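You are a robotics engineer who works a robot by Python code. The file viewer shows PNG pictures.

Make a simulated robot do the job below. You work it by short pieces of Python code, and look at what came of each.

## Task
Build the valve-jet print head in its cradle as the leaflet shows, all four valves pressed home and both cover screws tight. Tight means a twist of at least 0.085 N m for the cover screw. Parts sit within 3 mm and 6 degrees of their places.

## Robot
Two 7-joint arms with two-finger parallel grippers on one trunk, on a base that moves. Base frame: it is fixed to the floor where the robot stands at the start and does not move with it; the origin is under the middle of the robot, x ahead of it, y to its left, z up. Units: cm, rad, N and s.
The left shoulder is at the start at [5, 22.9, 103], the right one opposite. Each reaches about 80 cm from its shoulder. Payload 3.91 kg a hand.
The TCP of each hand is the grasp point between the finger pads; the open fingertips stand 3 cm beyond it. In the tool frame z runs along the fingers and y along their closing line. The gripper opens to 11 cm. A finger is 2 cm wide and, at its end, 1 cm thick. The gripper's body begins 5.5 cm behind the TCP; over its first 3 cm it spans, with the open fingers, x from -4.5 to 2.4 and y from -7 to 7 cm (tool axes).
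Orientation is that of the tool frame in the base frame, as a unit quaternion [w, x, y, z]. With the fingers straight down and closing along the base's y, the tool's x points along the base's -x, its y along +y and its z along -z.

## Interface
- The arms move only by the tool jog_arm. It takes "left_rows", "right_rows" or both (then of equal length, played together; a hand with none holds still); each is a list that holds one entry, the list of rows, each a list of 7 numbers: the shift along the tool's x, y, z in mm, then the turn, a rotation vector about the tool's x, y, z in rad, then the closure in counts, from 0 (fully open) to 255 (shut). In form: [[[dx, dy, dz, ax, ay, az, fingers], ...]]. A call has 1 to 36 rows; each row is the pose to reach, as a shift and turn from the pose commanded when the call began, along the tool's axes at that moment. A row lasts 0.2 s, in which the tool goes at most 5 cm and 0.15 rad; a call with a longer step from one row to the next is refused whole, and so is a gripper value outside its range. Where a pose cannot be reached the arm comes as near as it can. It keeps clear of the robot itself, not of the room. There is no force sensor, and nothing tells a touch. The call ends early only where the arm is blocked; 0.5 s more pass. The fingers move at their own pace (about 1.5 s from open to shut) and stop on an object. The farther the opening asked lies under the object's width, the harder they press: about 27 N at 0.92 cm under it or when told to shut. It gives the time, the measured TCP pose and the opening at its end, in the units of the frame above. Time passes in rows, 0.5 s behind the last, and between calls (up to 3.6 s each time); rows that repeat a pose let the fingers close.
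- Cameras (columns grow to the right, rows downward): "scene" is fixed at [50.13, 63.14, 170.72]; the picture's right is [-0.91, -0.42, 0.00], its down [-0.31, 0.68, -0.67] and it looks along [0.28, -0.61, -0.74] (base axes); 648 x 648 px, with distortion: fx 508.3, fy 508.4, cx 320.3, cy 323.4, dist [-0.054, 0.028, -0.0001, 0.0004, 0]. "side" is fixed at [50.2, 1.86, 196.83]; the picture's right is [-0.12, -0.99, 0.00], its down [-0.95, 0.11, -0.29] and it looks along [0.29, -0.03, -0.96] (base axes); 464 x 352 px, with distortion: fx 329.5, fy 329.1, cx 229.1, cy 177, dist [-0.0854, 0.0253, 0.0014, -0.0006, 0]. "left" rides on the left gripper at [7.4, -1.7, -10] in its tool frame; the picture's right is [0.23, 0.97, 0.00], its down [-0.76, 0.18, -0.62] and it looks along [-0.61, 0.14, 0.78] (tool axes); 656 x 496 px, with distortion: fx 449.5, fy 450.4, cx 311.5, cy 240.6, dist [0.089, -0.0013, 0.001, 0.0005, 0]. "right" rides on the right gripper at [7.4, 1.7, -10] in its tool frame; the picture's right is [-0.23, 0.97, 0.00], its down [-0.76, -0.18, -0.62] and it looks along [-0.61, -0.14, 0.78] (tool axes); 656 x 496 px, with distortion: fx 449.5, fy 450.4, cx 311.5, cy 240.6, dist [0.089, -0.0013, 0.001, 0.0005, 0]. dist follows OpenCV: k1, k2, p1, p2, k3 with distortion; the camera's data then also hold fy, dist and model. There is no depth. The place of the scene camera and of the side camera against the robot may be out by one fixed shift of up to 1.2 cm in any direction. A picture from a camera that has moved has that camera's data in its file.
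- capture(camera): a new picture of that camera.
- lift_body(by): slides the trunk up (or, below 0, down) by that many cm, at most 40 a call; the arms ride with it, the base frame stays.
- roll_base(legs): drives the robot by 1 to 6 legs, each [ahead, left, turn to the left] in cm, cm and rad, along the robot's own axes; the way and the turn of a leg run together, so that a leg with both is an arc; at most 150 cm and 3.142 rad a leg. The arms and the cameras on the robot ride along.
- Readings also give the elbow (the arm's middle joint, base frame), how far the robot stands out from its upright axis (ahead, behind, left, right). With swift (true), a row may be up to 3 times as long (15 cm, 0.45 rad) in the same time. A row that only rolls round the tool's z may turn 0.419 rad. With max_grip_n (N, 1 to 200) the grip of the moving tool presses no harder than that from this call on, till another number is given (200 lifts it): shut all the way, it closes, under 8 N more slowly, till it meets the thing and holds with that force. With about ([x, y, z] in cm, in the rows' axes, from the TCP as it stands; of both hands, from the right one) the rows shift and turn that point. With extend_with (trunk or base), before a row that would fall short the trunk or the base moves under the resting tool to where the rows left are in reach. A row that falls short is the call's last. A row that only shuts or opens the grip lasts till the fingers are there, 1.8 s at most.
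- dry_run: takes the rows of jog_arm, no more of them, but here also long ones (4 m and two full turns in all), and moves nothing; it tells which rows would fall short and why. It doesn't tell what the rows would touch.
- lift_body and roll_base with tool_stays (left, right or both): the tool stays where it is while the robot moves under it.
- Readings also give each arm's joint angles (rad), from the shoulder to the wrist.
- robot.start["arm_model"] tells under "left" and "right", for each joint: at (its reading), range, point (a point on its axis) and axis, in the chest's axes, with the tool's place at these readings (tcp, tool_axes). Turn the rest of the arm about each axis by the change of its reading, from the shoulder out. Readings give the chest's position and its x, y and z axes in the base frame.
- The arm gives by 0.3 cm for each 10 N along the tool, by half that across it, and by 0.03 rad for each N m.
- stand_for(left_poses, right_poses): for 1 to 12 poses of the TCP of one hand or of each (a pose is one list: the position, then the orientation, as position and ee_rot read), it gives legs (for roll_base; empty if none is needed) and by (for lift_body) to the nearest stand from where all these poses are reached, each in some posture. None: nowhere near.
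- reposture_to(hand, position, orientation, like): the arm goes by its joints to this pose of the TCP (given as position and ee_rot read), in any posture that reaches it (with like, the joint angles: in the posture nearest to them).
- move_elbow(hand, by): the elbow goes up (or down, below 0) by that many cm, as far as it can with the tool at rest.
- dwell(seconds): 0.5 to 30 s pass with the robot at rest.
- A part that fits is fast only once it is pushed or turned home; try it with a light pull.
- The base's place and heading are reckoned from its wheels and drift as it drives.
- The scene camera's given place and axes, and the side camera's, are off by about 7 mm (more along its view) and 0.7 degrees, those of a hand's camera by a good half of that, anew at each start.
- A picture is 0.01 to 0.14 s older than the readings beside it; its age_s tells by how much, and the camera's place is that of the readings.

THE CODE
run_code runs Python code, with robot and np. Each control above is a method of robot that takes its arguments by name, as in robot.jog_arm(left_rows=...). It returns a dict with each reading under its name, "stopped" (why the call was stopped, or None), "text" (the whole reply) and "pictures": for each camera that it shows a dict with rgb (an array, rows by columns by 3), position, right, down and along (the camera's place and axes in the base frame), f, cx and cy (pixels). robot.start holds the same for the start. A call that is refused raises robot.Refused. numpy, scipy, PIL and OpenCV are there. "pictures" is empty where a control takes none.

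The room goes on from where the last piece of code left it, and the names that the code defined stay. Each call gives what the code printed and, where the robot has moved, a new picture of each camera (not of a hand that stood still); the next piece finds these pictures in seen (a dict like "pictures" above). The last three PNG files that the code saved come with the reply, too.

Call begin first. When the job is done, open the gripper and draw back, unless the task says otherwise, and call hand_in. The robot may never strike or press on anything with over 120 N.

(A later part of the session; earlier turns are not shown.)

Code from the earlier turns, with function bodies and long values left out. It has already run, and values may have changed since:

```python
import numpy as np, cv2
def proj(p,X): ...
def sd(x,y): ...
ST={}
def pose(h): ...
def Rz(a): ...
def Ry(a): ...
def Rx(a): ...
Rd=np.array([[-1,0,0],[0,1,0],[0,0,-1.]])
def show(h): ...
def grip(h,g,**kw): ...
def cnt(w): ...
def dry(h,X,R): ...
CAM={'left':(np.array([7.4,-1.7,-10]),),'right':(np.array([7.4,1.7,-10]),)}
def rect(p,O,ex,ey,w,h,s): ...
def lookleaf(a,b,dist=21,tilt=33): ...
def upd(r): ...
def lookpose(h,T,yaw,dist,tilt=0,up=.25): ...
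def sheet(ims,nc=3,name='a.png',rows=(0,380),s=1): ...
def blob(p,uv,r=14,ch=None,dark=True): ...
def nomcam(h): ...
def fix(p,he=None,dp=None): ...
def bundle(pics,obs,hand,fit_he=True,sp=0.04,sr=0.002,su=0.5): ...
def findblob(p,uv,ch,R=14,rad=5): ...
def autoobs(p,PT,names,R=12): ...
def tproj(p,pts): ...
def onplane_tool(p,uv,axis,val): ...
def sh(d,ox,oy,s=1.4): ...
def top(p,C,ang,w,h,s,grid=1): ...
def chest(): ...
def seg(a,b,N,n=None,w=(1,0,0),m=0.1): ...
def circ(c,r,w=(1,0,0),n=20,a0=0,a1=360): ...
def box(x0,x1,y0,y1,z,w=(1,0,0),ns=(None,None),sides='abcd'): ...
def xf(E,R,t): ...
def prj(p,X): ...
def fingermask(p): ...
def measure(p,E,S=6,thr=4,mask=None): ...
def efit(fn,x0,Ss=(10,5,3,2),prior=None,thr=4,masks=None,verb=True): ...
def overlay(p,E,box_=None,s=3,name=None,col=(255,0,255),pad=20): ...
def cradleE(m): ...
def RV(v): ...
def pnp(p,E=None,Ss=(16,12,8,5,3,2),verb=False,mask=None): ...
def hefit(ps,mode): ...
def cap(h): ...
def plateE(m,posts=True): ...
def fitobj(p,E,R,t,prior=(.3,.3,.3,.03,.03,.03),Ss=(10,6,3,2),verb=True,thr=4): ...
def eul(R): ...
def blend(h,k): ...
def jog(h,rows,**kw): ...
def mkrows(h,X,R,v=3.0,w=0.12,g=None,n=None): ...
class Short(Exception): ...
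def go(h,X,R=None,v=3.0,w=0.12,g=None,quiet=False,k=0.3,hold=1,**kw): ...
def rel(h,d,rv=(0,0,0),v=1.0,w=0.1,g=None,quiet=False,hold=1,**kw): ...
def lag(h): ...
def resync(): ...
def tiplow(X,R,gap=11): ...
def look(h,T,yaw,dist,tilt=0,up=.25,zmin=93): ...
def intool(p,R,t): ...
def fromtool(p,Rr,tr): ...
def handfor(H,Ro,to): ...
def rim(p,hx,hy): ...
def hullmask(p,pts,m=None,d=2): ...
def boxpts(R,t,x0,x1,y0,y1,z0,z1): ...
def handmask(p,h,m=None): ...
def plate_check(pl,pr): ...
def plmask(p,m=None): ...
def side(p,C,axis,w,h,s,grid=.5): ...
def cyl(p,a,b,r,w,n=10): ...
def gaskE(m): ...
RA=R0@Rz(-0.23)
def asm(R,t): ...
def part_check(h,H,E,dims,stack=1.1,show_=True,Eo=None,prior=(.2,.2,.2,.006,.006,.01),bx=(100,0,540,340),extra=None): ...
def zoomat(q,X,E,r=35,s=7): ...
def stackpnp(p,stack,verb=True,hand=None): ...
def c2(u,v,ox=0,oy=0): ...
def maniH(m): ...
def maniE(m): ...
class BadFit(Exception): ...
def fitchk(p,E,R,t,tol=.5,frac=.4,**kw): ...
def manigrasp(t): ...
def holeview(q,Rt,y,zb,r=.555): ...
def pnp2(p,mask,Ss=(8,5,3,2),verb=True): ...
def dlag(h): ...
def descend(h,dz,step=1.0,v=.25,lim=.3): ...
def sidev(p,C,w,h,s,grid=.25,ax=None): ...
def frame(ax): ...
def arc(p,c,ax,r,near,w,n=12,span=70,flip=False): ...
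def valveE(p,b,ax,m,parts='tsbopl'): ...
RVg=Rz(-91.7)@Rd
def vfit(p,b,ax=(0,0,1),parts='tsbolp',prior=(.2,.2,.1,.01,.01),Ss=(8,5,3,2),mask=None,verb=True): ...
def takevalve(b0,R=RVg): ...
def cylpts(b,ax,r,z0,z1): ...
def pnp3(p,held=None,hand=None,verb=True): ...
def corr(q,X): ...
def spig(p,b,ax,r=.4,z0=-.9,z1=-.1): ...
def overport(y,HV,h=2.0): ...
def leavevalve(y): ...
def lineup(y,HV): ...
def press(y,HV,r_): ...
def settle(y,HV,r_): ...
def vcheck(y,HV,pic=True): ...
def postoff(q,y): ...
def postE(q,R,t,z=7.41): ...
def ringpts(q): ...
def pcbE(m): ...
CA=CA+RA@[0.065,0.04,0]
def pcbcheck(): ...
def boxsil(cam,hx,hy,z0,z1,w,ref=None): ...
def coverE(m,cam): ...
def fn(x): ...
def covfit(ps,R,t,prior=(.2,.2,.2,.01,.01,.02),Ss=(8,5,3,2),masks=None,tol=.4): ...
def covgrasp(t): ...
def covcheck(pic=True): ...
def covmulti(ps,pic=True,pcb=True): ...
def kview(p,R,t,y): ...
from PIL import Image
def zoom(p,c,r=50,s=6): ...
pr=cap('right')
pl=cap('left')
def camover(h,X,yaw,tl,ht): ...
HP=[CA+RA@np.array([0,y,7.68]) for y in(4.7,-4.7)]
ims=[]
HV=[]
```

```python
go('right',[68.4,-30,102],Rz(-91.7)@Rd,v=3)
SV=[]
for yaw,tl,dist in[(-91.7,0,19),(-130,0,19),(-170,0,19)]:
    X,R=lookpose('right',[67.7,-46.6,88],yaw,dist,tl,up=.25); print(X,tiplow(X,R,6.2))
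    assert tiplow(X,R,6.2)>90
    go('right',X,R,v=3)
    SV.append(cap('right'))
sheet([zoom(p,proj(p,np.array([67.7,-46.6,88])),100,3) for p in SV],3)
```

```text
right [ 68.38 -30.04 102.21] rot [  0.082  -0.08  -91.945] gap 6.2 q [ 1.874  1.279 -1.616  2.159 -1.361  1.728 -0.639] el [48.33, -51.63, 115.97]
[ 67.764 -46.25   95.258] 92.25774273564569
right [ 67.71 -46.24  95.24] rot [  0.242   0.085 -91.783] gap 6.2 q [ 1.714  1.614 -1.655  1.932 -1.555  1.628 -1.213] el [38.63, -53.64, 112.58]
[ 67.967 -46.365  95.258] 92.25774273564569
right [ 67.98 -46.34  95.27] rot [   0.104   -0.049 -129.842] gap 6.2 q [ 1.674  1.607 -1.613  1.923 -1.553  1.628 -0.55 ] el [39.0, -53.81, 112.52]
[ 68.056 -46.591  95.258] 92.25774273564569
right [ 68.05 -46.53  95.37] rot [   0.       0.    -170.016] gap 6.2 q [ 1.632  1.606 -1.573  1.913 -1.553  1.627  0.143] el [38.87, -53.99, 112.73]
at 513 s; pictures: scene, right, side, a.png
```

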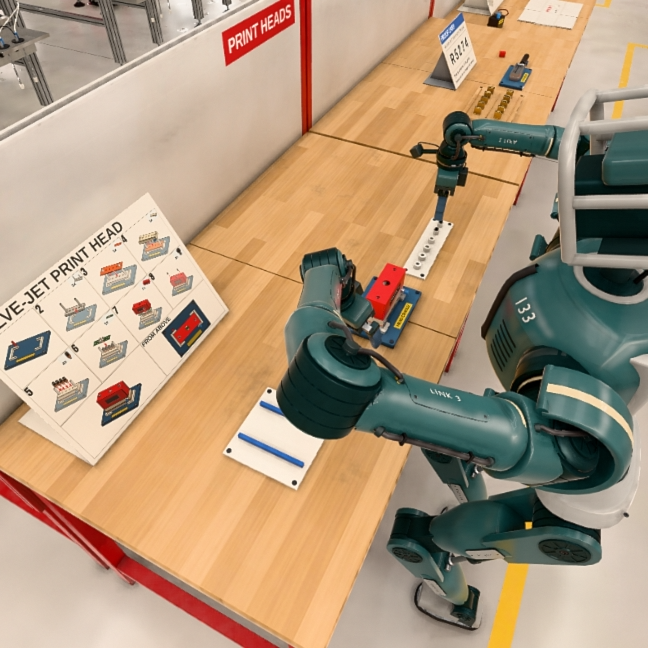

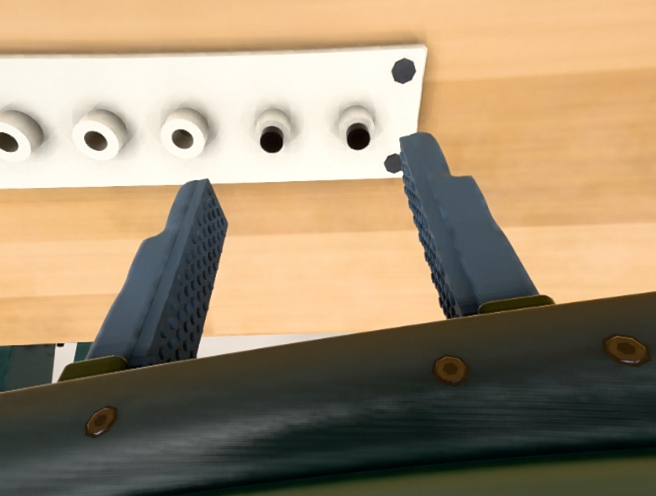

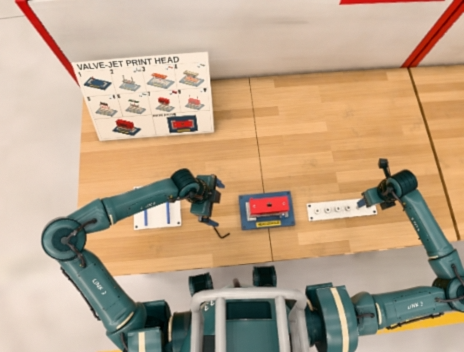

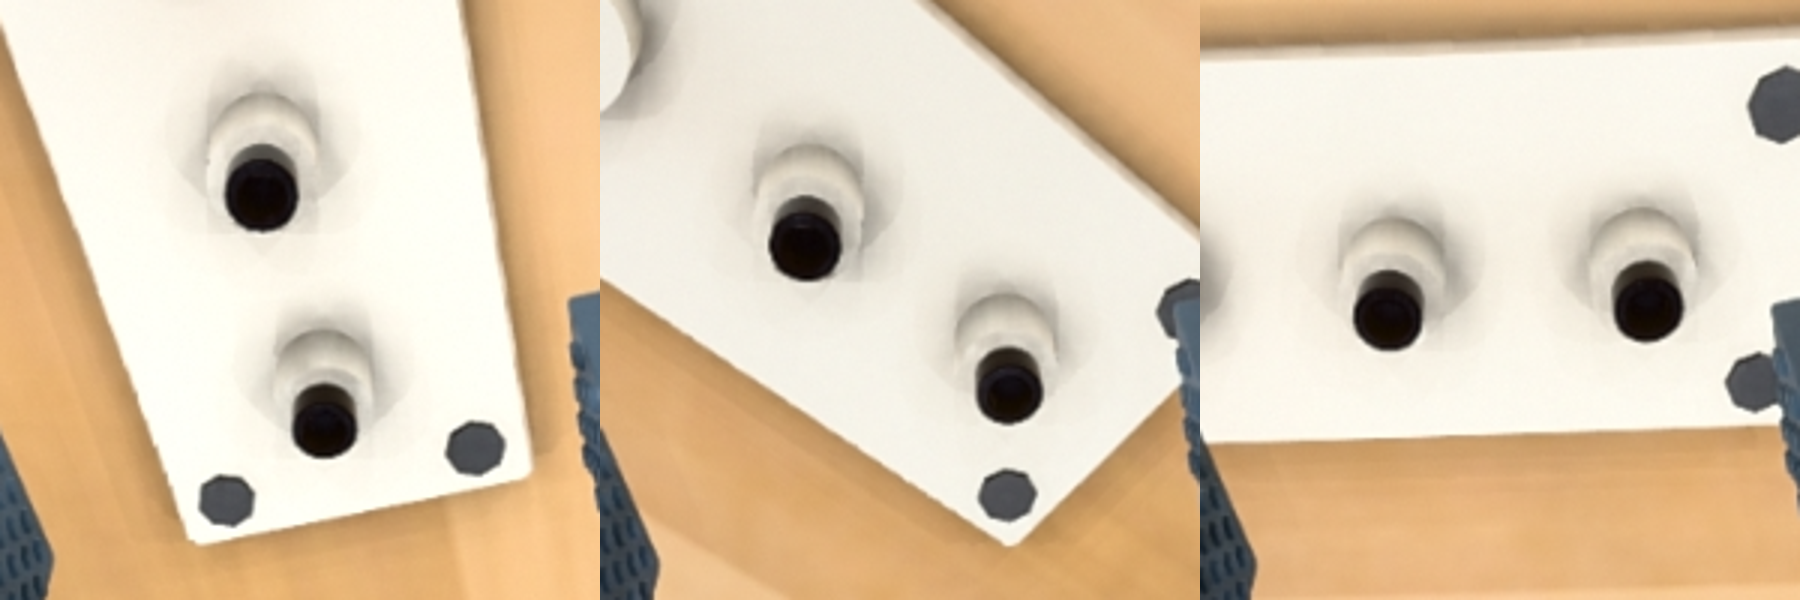

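```python
for yaw,tl,dist,up in[(-200,0,18,.2),(-185,25,17,.3),(-150,28,17,.3)]:
    X,R=lookpose('right',[67.7,-46.6,88],yaw,dist,tl,up=up); print(X,tiplow(X,R,6.2))
    if tiplow(X,R,6.2)<89.5: print('skip'); continue
    go('right',X,R,v=3)
    SV.append(cap('right'))
def zoomg(p,c,r=50,s=6,g=.5):
    a=np.array(zoom(p,c,r,s)).astype(float)/255
    return Image.fromarray((a**g*255).astype(np.uint8))
sheet([zoomg(p,proj(p,np.array([67.7,-46.6,88])),75,4) for p in SV],3)
```

```text
[ 68.304 -46.966  93.973] 90.97294290748773
right [ 68.26 -47.09  94.04] rot [  0.02   -0.113 159.718] gap 6.2 q [ 1.58   1.604 -1.566  1.895 -1.566  1.585  0.651] el [38.87, -53.99, 112.73]
[ 69.093 -46.423  93.71 ] 90.56855731648191
right [ 69.28 -46.31  93.73] rot [  0.328 -25.306 174.876] gap 6.2 q [ 1.531  1.321 -1.59   1.56  -1.436  1.927  0.356] el [47.4, -52.35, 112.52]
[ 68.997 -45.508  93.63 ] 90.51215757724849
right [ 68.96 -45.59  93.64] rot [   0.008  -28.046 -149.896] gap 6.2 q [ 1.524  1.285 -1.599  1.714 -1.639  1.988 -0.094] el [48.64, -51.79, 112.4]
at 518 s; pictures: scene, right, side, a.png
```

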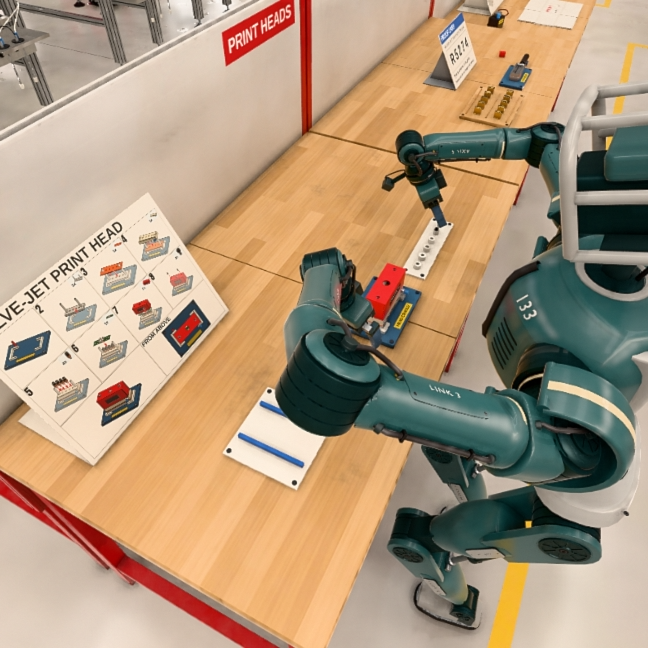

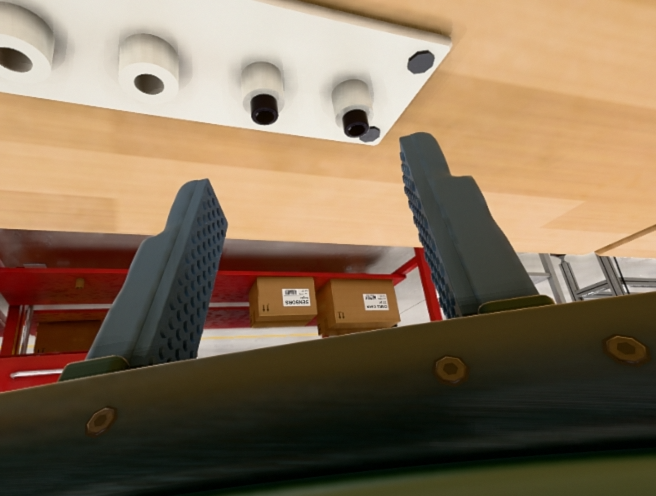

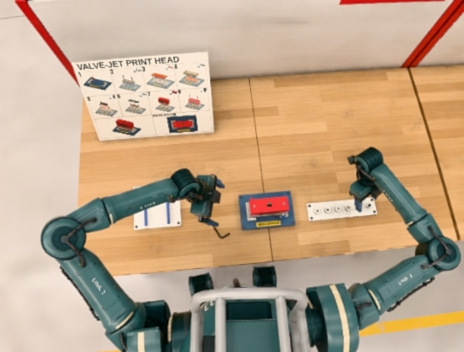

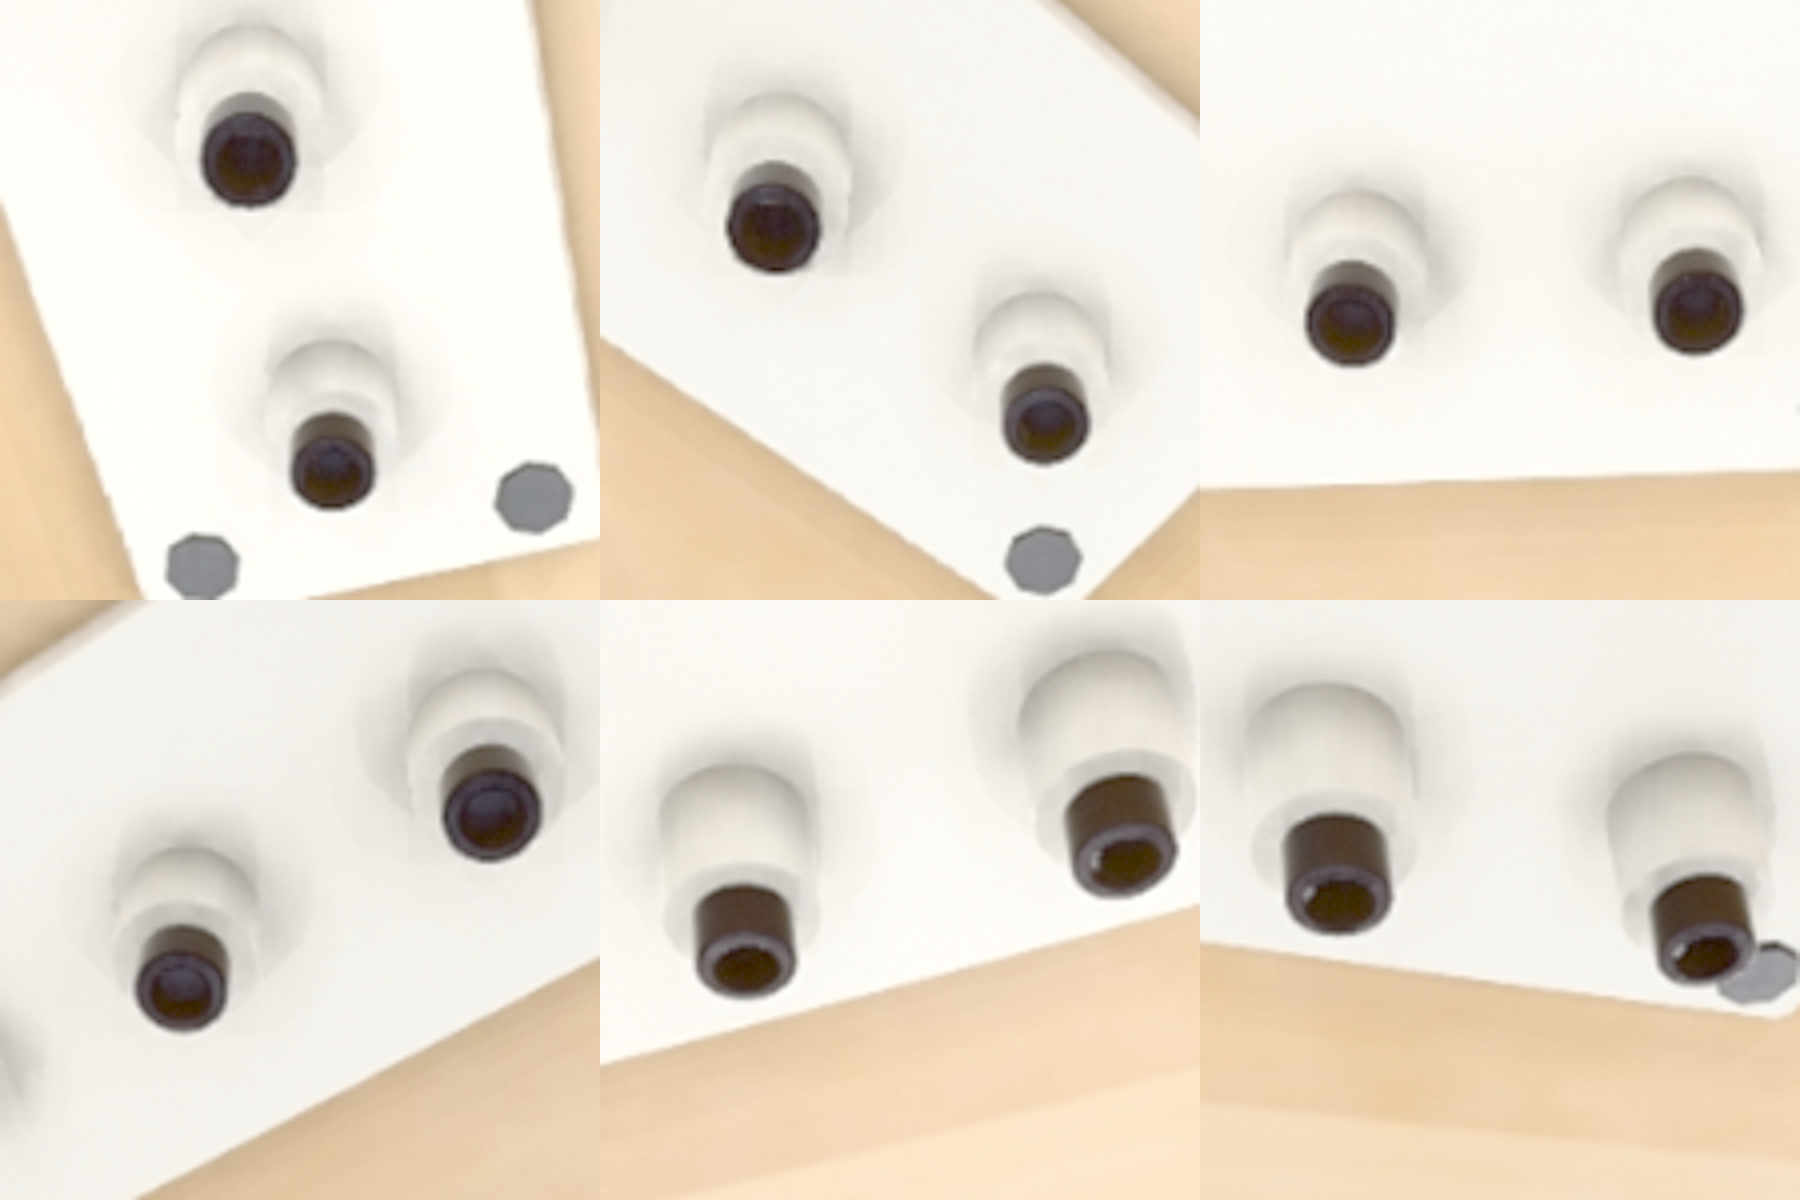

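```python
import cv2
from scipy.optimize import least_squares
from scipy import ndimage as ndi
def darkcontour(p,uv,r=22,lev=None,S=6):
    u0,v0=int(uv[0])-r,int(uv[1])-r
    g=p['rgb'][v0:v0+2*r,u0:u0+2*r].astype(np.float32).mean(2)
    G=cv2.resize(g,None,fx=S,fy=S,interpolation=cv2.INTER_CUBIC)
    if lev is None: lev=(np.percentile(g,8)+np.percentile(g,60))/2
    m=(G<lev).astype(np.uint8); lab,n=ndi.label(m)
    cs=ndi.center_of_mass(m,lab,range(1,n+1)); ar=ndi.sum(m,lab,range(1,n+1))
    i=np.argmax([a/(1+np.hypot(c[0]-r*S,c[1]-r*S)/S/4)**2 for a,c in zip(ar,cs)])
    c=max(cv2.findContours((lab==i+1).astype(np.uint8),cv2.RETR_EXTERNAL,cv2.CHAIN_APPROX_NONE)[0],key=len)[::6,0].astype(float)
    return (c+.5)/S-.5+[u0,v0]
def cylhull(p,ctop,ax,r,h,n=48):
    F=frame(ax) if abs(ax[1])<.9 else None
    a=np.linspace(0,2*np.pi,n,endpoint=False); ring=r*(np.cos(a)[:,None]*F[:,0]+np.sin(a)[:,None]*F[:,1])
    P=np.vstack([ctop+ring,ctop-h*F[:,2]+ring]); uv=np.array(prj(p,P))
    from scipy.spatial import ConvexHull
    return ConvexHull(uv).equations
def hulld(eq,c): return (c@eq[:,:2].T+eq[:,2]).max(1)
Z=np.array([0,0,1.])
SC=[]
for s0 in([67.7,-44.8,88.3],[67.6,-48.4,88.3]):
    s0=np.array(s0); cs=[darkcontour(p,proj(p,s0-[0,0,.3])) for p in SV]
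    def res(x):
        o=[hulld(cylhull(p,x[:3]+x[5+3*i:8+3*i],Z,x[3],x[4]),c) for i,(p,c) in enumerate(zip(SV,cs))]
        return np.r_[np.concatenate(o)/4,x[5:]/.05*.5]
    r=least_squares(res,np.r_[s0,.47,.7,np.zeros(3*len(SV))],loss='soft_l1',f_scale=.3)
    print(r.x[:5],'\n',r.x[5:].reshape(-1,3), np.abs(r.fun).mean()*4); SC.append(r.x[:3])
```

```text
[ 67.593 -45.067  88.144   0.461   0.581] 
 [[-0.015  0.02  -0.012]
 [ 0.012 -0.029 -0.001]
 [-0.007  0.047  0.007]
 [ 0.002 -0.016  0.003]
 [ 0.016  0.02  -0.007]
 [-0.006 -0.038  0.009]] 0.20708594001706093
[ 67.527 -48.649  88.17    0.456   0.645] 
 [[-0.014  0.033 -0.018]
 [ 0.02  -0.03  -0.001]
 [-0.013  0.038  0.001]
 [-0.012 -0.017  0.002]
 [-0.003  0.018 -0.019]
 [ 0.032 -0.047  0.119]] 0.5818859256838896
at 518 s; pictures: none, as the robot has not moved
```

```python
SC[1]=np.array([67.53,-48.65,88.15]); SC[0]=np.array([67.59,-45.07,88.15])
go('right',[68,-45.5,95.5],Rz(-150)@Rd,v=2)
go('right',SC[0]+[0,0,5.0],RVg,v=2,g=cnt(2.6))
def headfit(p,c0,ax=Z,fixz=True,r=.46,h=.6,rr=24):
    c=darkcontour(p,proj(p,c0-.3*ax),r=rr)
    def res(x): return hulld(cylhull(p,c0+[x[0],x[1],0],ax,r,h),c)
    s=least_squares(res,[0,0],loss='soft_l1',f_scale=.3)
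    return c0+[s.x[0],s.x[1],0],np.median(np.abs(s.fun))
p=cap('right'); c,e=headfit(p,SC[0]); X,R=p['tcp']; print(c,e,'tool',R.T@(c-X))
Image.fromarray(p['rgb']).crop((180,0,480,300)).resize((900,900),Image.BICUBIC).save('a.png')
```

```text
right [ 67.99 -45.45  95.59] rot [   0.       0.    -149.872] gap 6.2 q [ 1.541  1.6   -1.492  1.946 -1.553  1.614 -0.175] el [39.15, -53.97, 113.42]
right [ 67.66 -45.19  93.04] rot [  0.082  -0.08  -91.783] gap 2.56 q [ 1.447  1.611 -1.482  1.972 -1.581  1.534 -1.171] el [39.07, -53.58, 112.9]
[ 67.707 -45.169  88.15 ] 0.19532461588573824 tool [0.052 0.094 4.908]
at 522 s; pictures: scene, right, side, a.png
```

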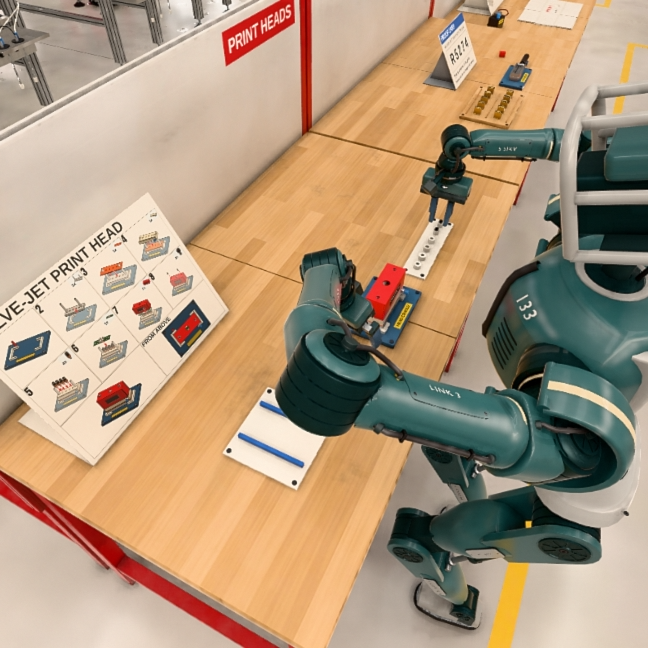

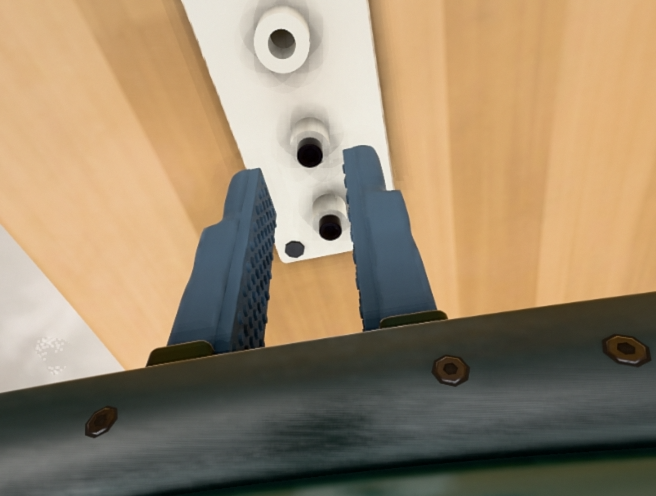

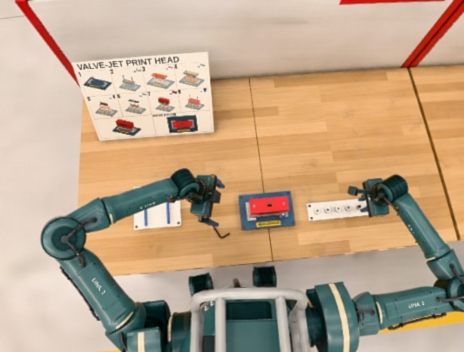

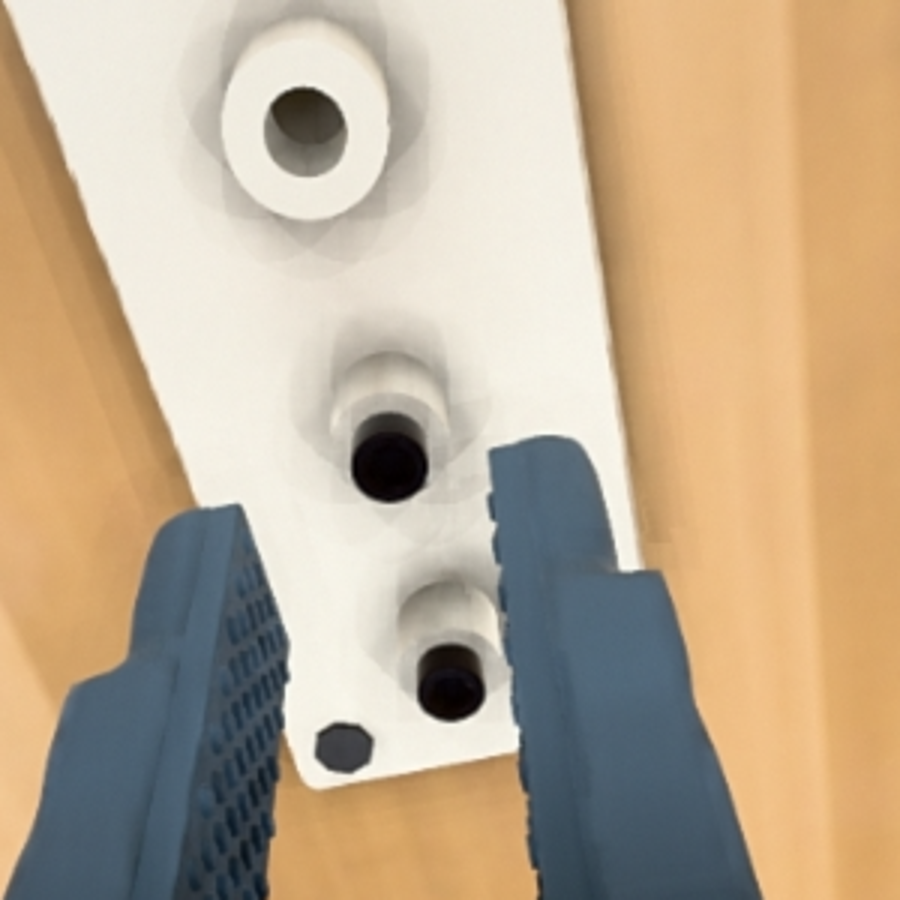

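```python
def servo_head(c0,zt,n=2,tol=.04,v=.5,h='right',off=(0,0)):
    for i in range(n+1):
        p=cap(h); c,e=headfit(p,c0,rr=26); X,R=p['tcp']; t=R.T@(c-X); print('head',c,round(e,2),'tool',t)
        assert e<.6
        d=R@(t-[off[0],off[1],zt])
        if i==n or np.linalg.norm(d)<tol: break
        rel(h,d,v=v,quiet=True); c0=c
    return p,c
p,c=servo_head(c,3.3,n=1)
p,c=servo_head(c,2.44,n=2,v=.25)
print(dlag('right'))
Image.fromarray(p['rgb']).crop((230,100,430,300)).resize((1000,1000),Image.BICUBIC).save('a.png')
```

```text
head [ 67.707 -45.168  88.15 ] 0.19 tool [0.053 0.094 4.908]
head [ 67.647 -45.087  88.15 ] 0.16 tool [ 0.035 -0.024  3.4  ]
head [ 67.646 -45.087  88.15 ] 0.14 tool [ 0.035 -0.024  3.4  ]
head [ 67.63  -45.067  88.15 ] 0.19 tool [-0.05   0.031  2.452]
head [ 67.666 -44.995  88.15 ] 0.28 tool [ 0.14  -0.001  2.304]
[-0.038 -0.034 -0.077]
at 525 s; pictures: scene, right, side, a.png
```

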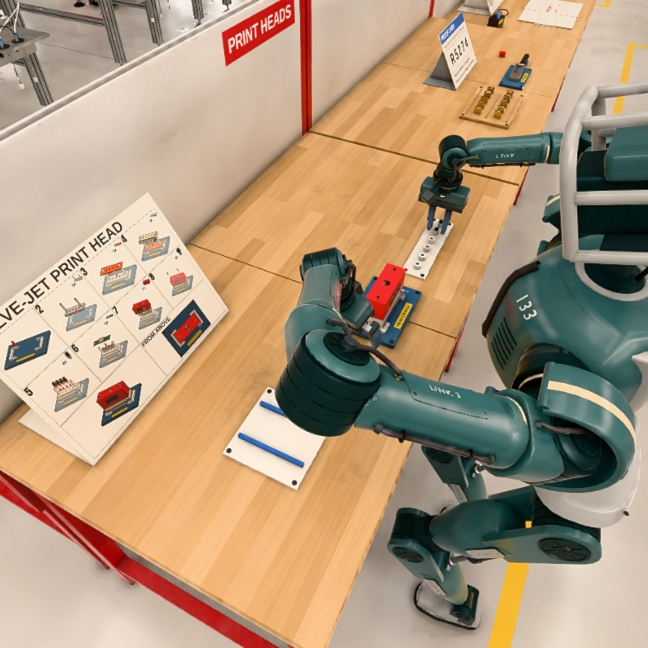

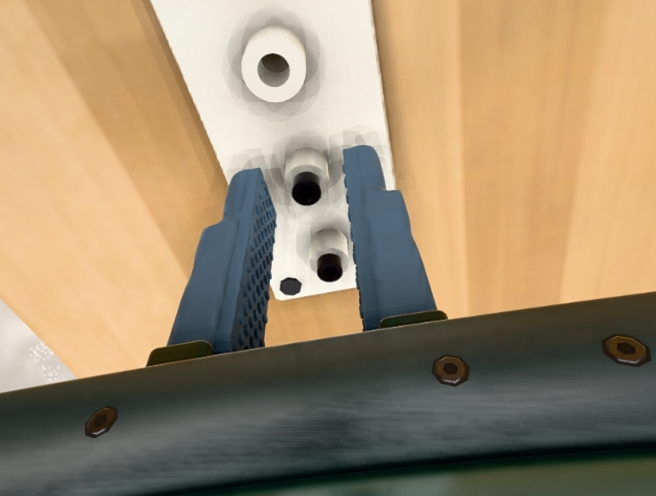

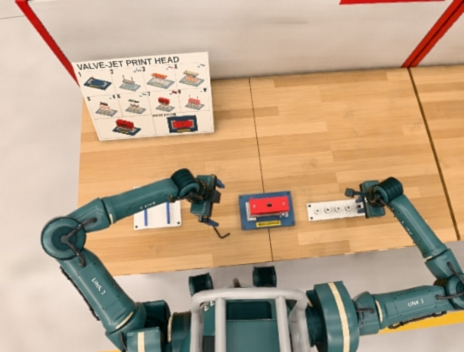

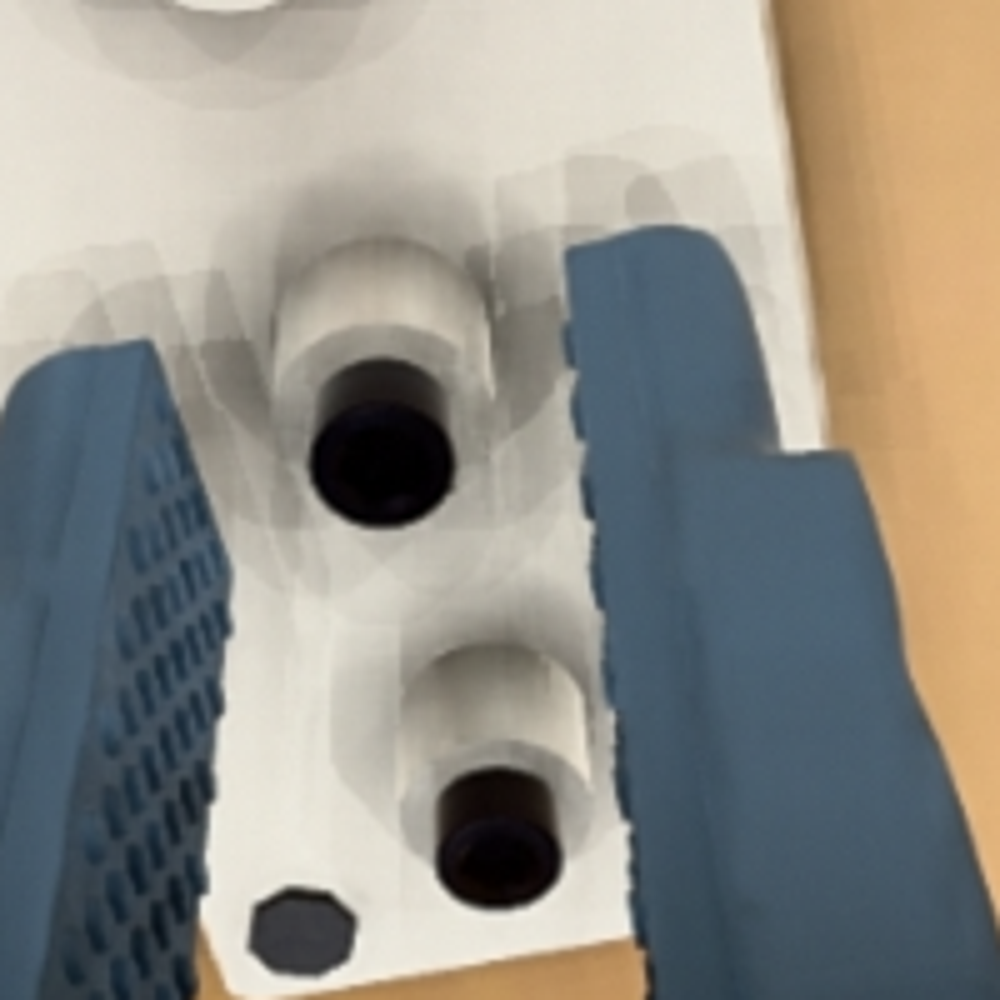

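```python
rel('right',[0,0.05,0.13],v=.2)
p,c=servo_head(c,2.44,n=0)
grip('right',cnt(1.7))
p1=cap('right')
grip('right',255,max_grip_n=12)
p=cap('right'); show('right'); print(dlag('right'))
sheet([zoom(q,(307,188),45,10) for q in(p1,p)],2)
```

```text
right at [ 67.65 -45.07  90.67] meas-cmd [-0.068 -0.044  0.003] [-0.06 -0.06 -0.06] gap 2.56
head [ 67.628 -45.094  88.15 ] 0.17 tool [-0.042  0.031  2.561]
right gap 1.68
right gap 1.52
right [ 67.67 -45.12  90.67] rot [  0.082  -0.08  -91.783] gap 1.52 q [ 1.398  1.602 -1.513  1.963 -1.613  1.461 -1.169] el [39.2, -53.77, 112.96]
[-0.048 -0.094  0.003]
at 527 s; pictures: scene, right, side, a.png
```

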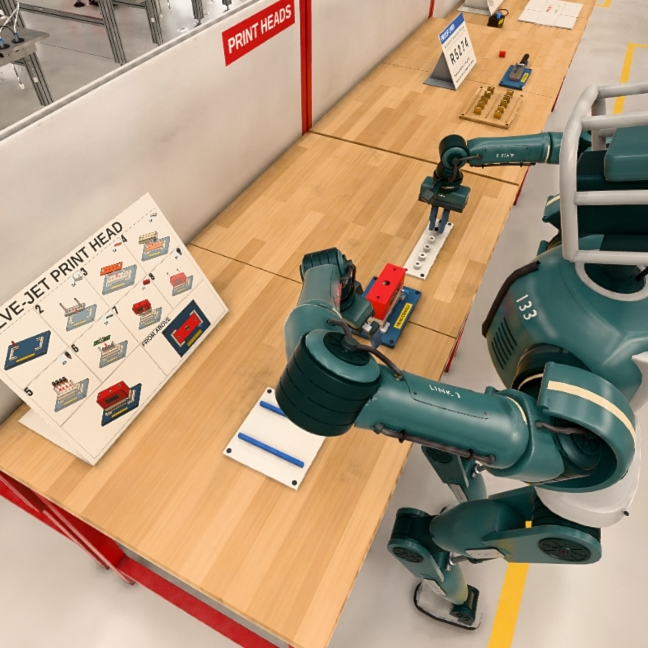

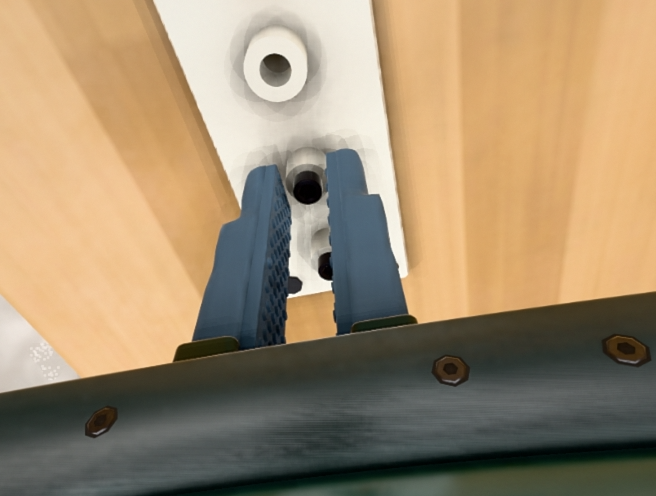

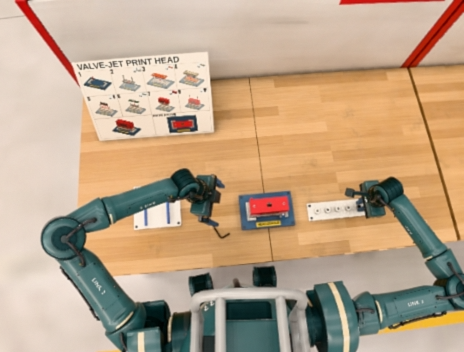

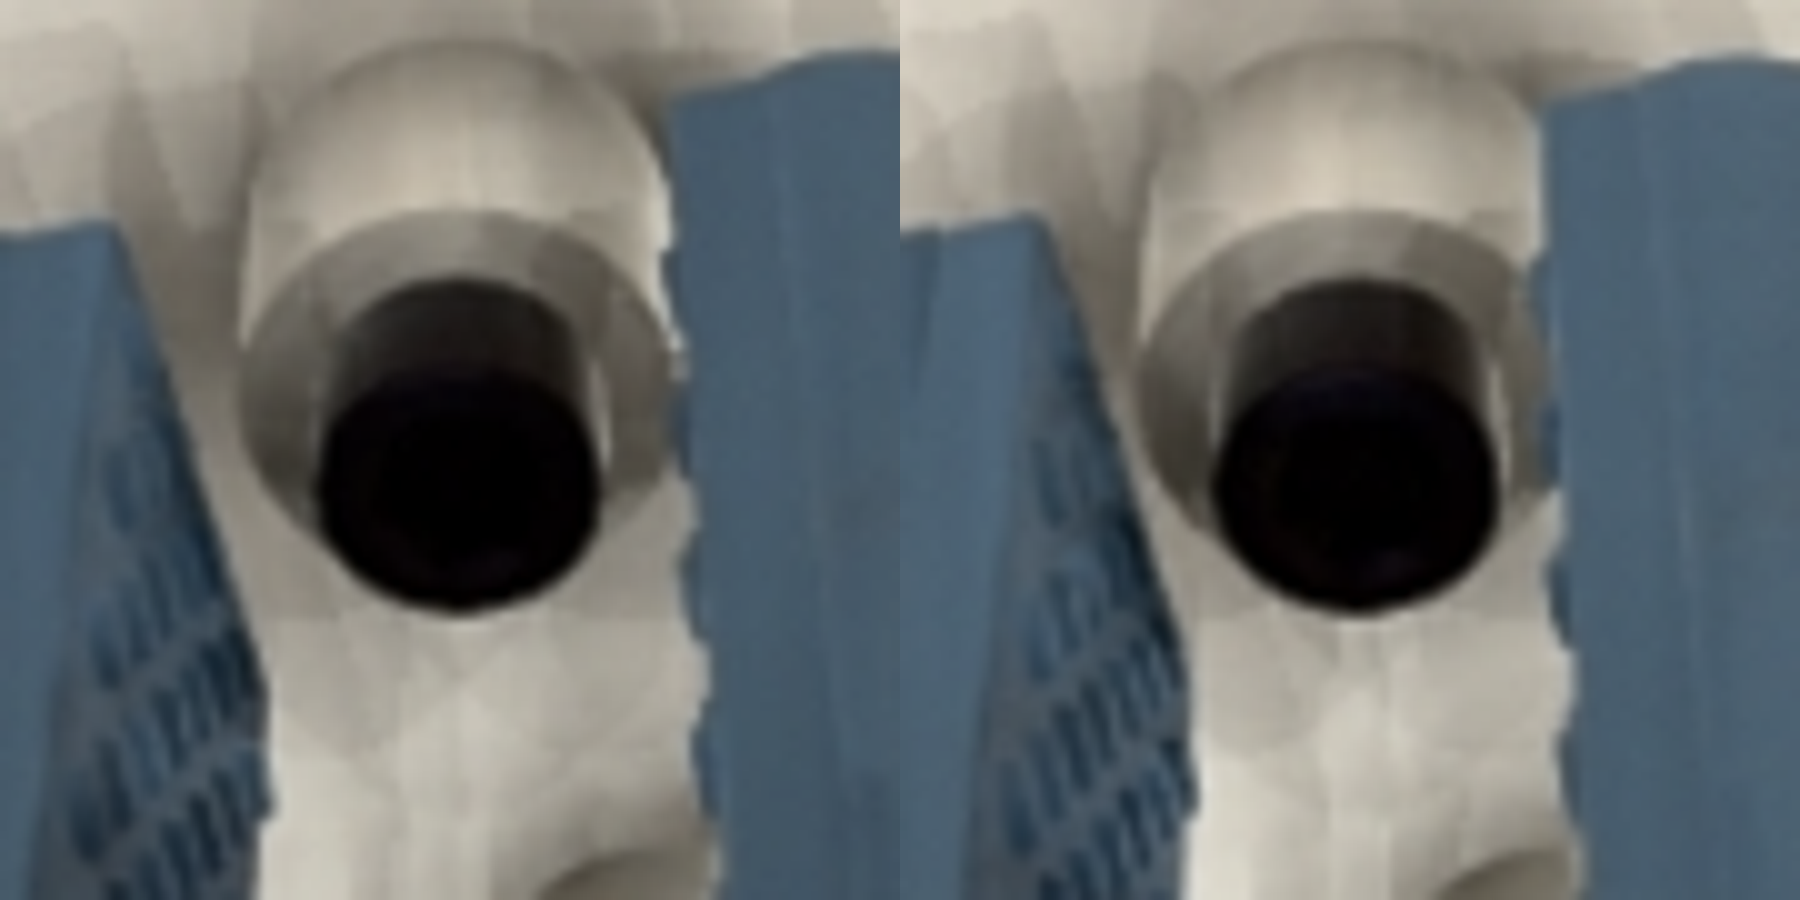

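```python
ims=[]
for i in range(4):
    grip('right',cnt(2.0))
    rel('right',[0,0,0.12],v=.2)
    p,c=servo_head(c,2.44,n=0)
    grip('right',255,max_grip_n=12)
    p=cap('right'); ims.append(zoom(p,(307,188),45,8))
    if ST['right_finger_gap']<1.2: break
sheet(ims,2)
```

```text
right gap 1.97
right at [ 67.64 -45.06  90.81] meas-cmd [-0.078 -0.034  0.023] [-0.06 -0.06 -0.06] gap 1.97
head [ 67.577 -45.106  88.15 ] 0.3 tool [-0.011  0.001  2.689]
right gap 0.91
at 530 s; pictures: scene, right, side, a.png
```

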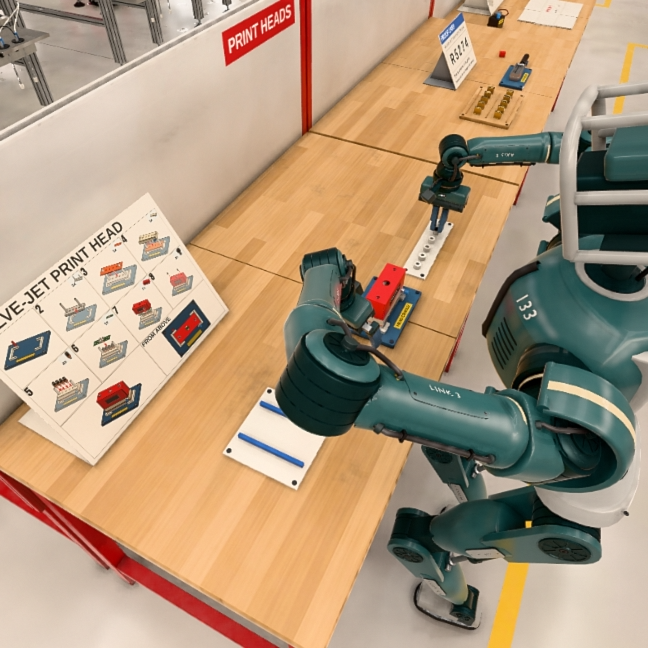

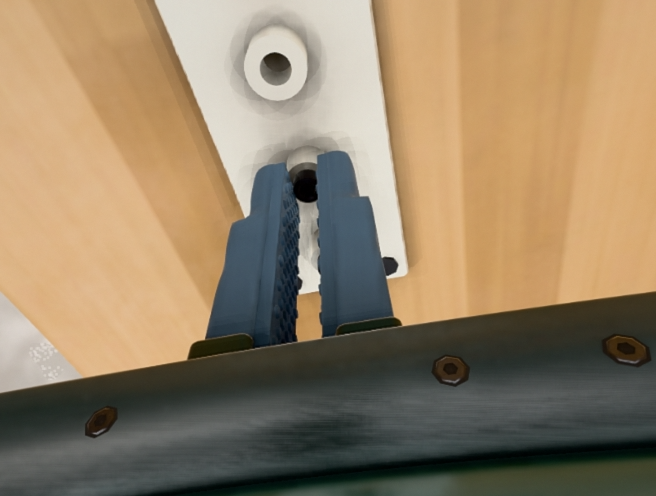

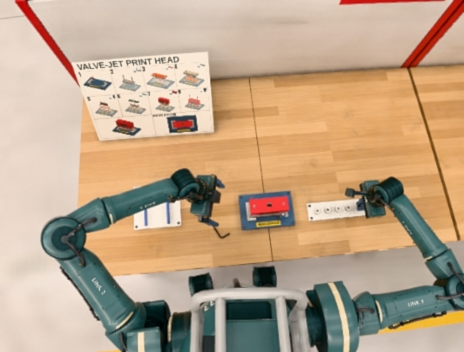

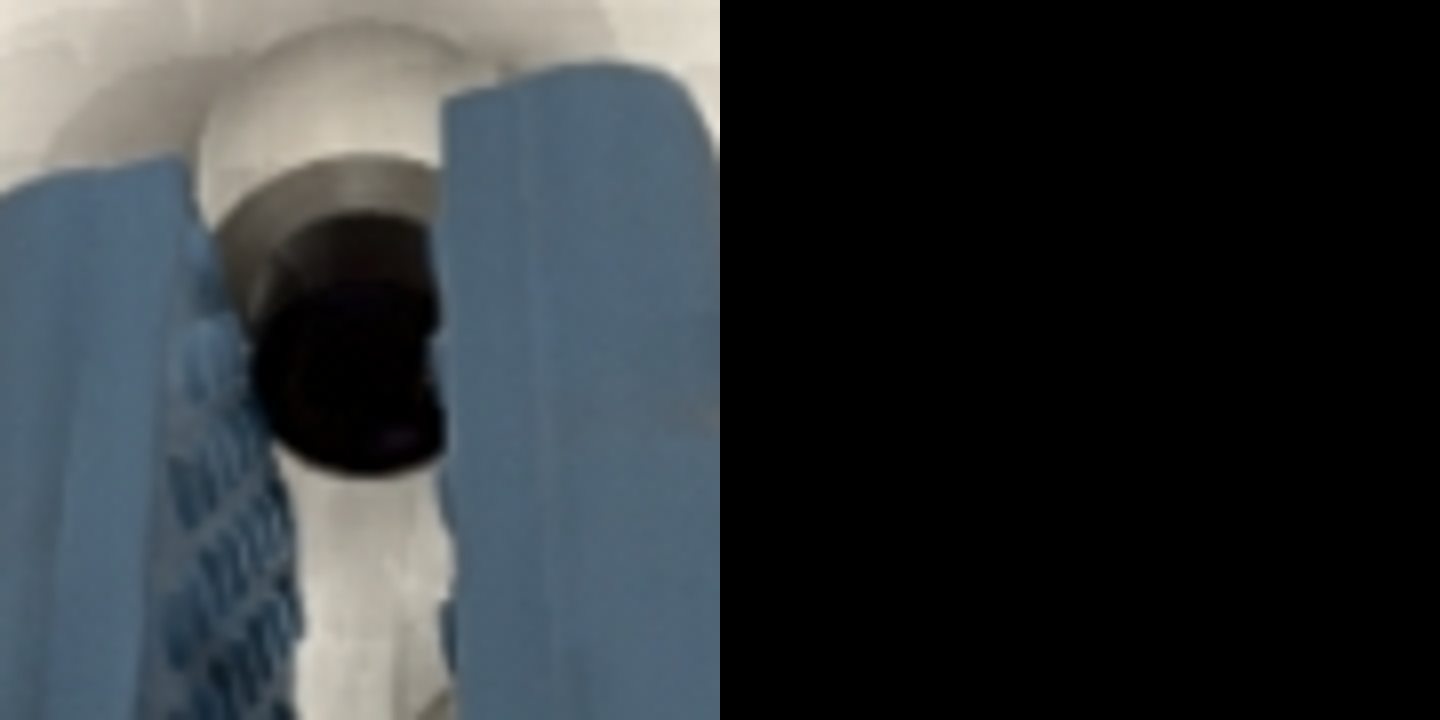

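```python
PG1=p
grip('right',255,max_grip_n=20)
rel('right',[0,0,.8],v=.2); p1=cap('right'); print(dlag('right'))
rel('right',[0,0,2.5],v=.4); p2=cap('right')
sheet([zoom(q,(307,175),45,10) for q in(p1,p2)],2)
```

```text
right gap 0.91
right at [ 67.67 -45.08  91.63] meas-cmd [-0.048 -0.054  0.043] [-0.06 -0.06 -0.06] gap 0.91
[-0.048 -0.054  0.043]
right at [ 67.76 -45.09  94.12] meas-cmd [ 0.042 -0.064  0.033] [-0.14 -0.14 -0.06] gap 0.91
at 534 s; pictures: scene, right, side, a.png
```

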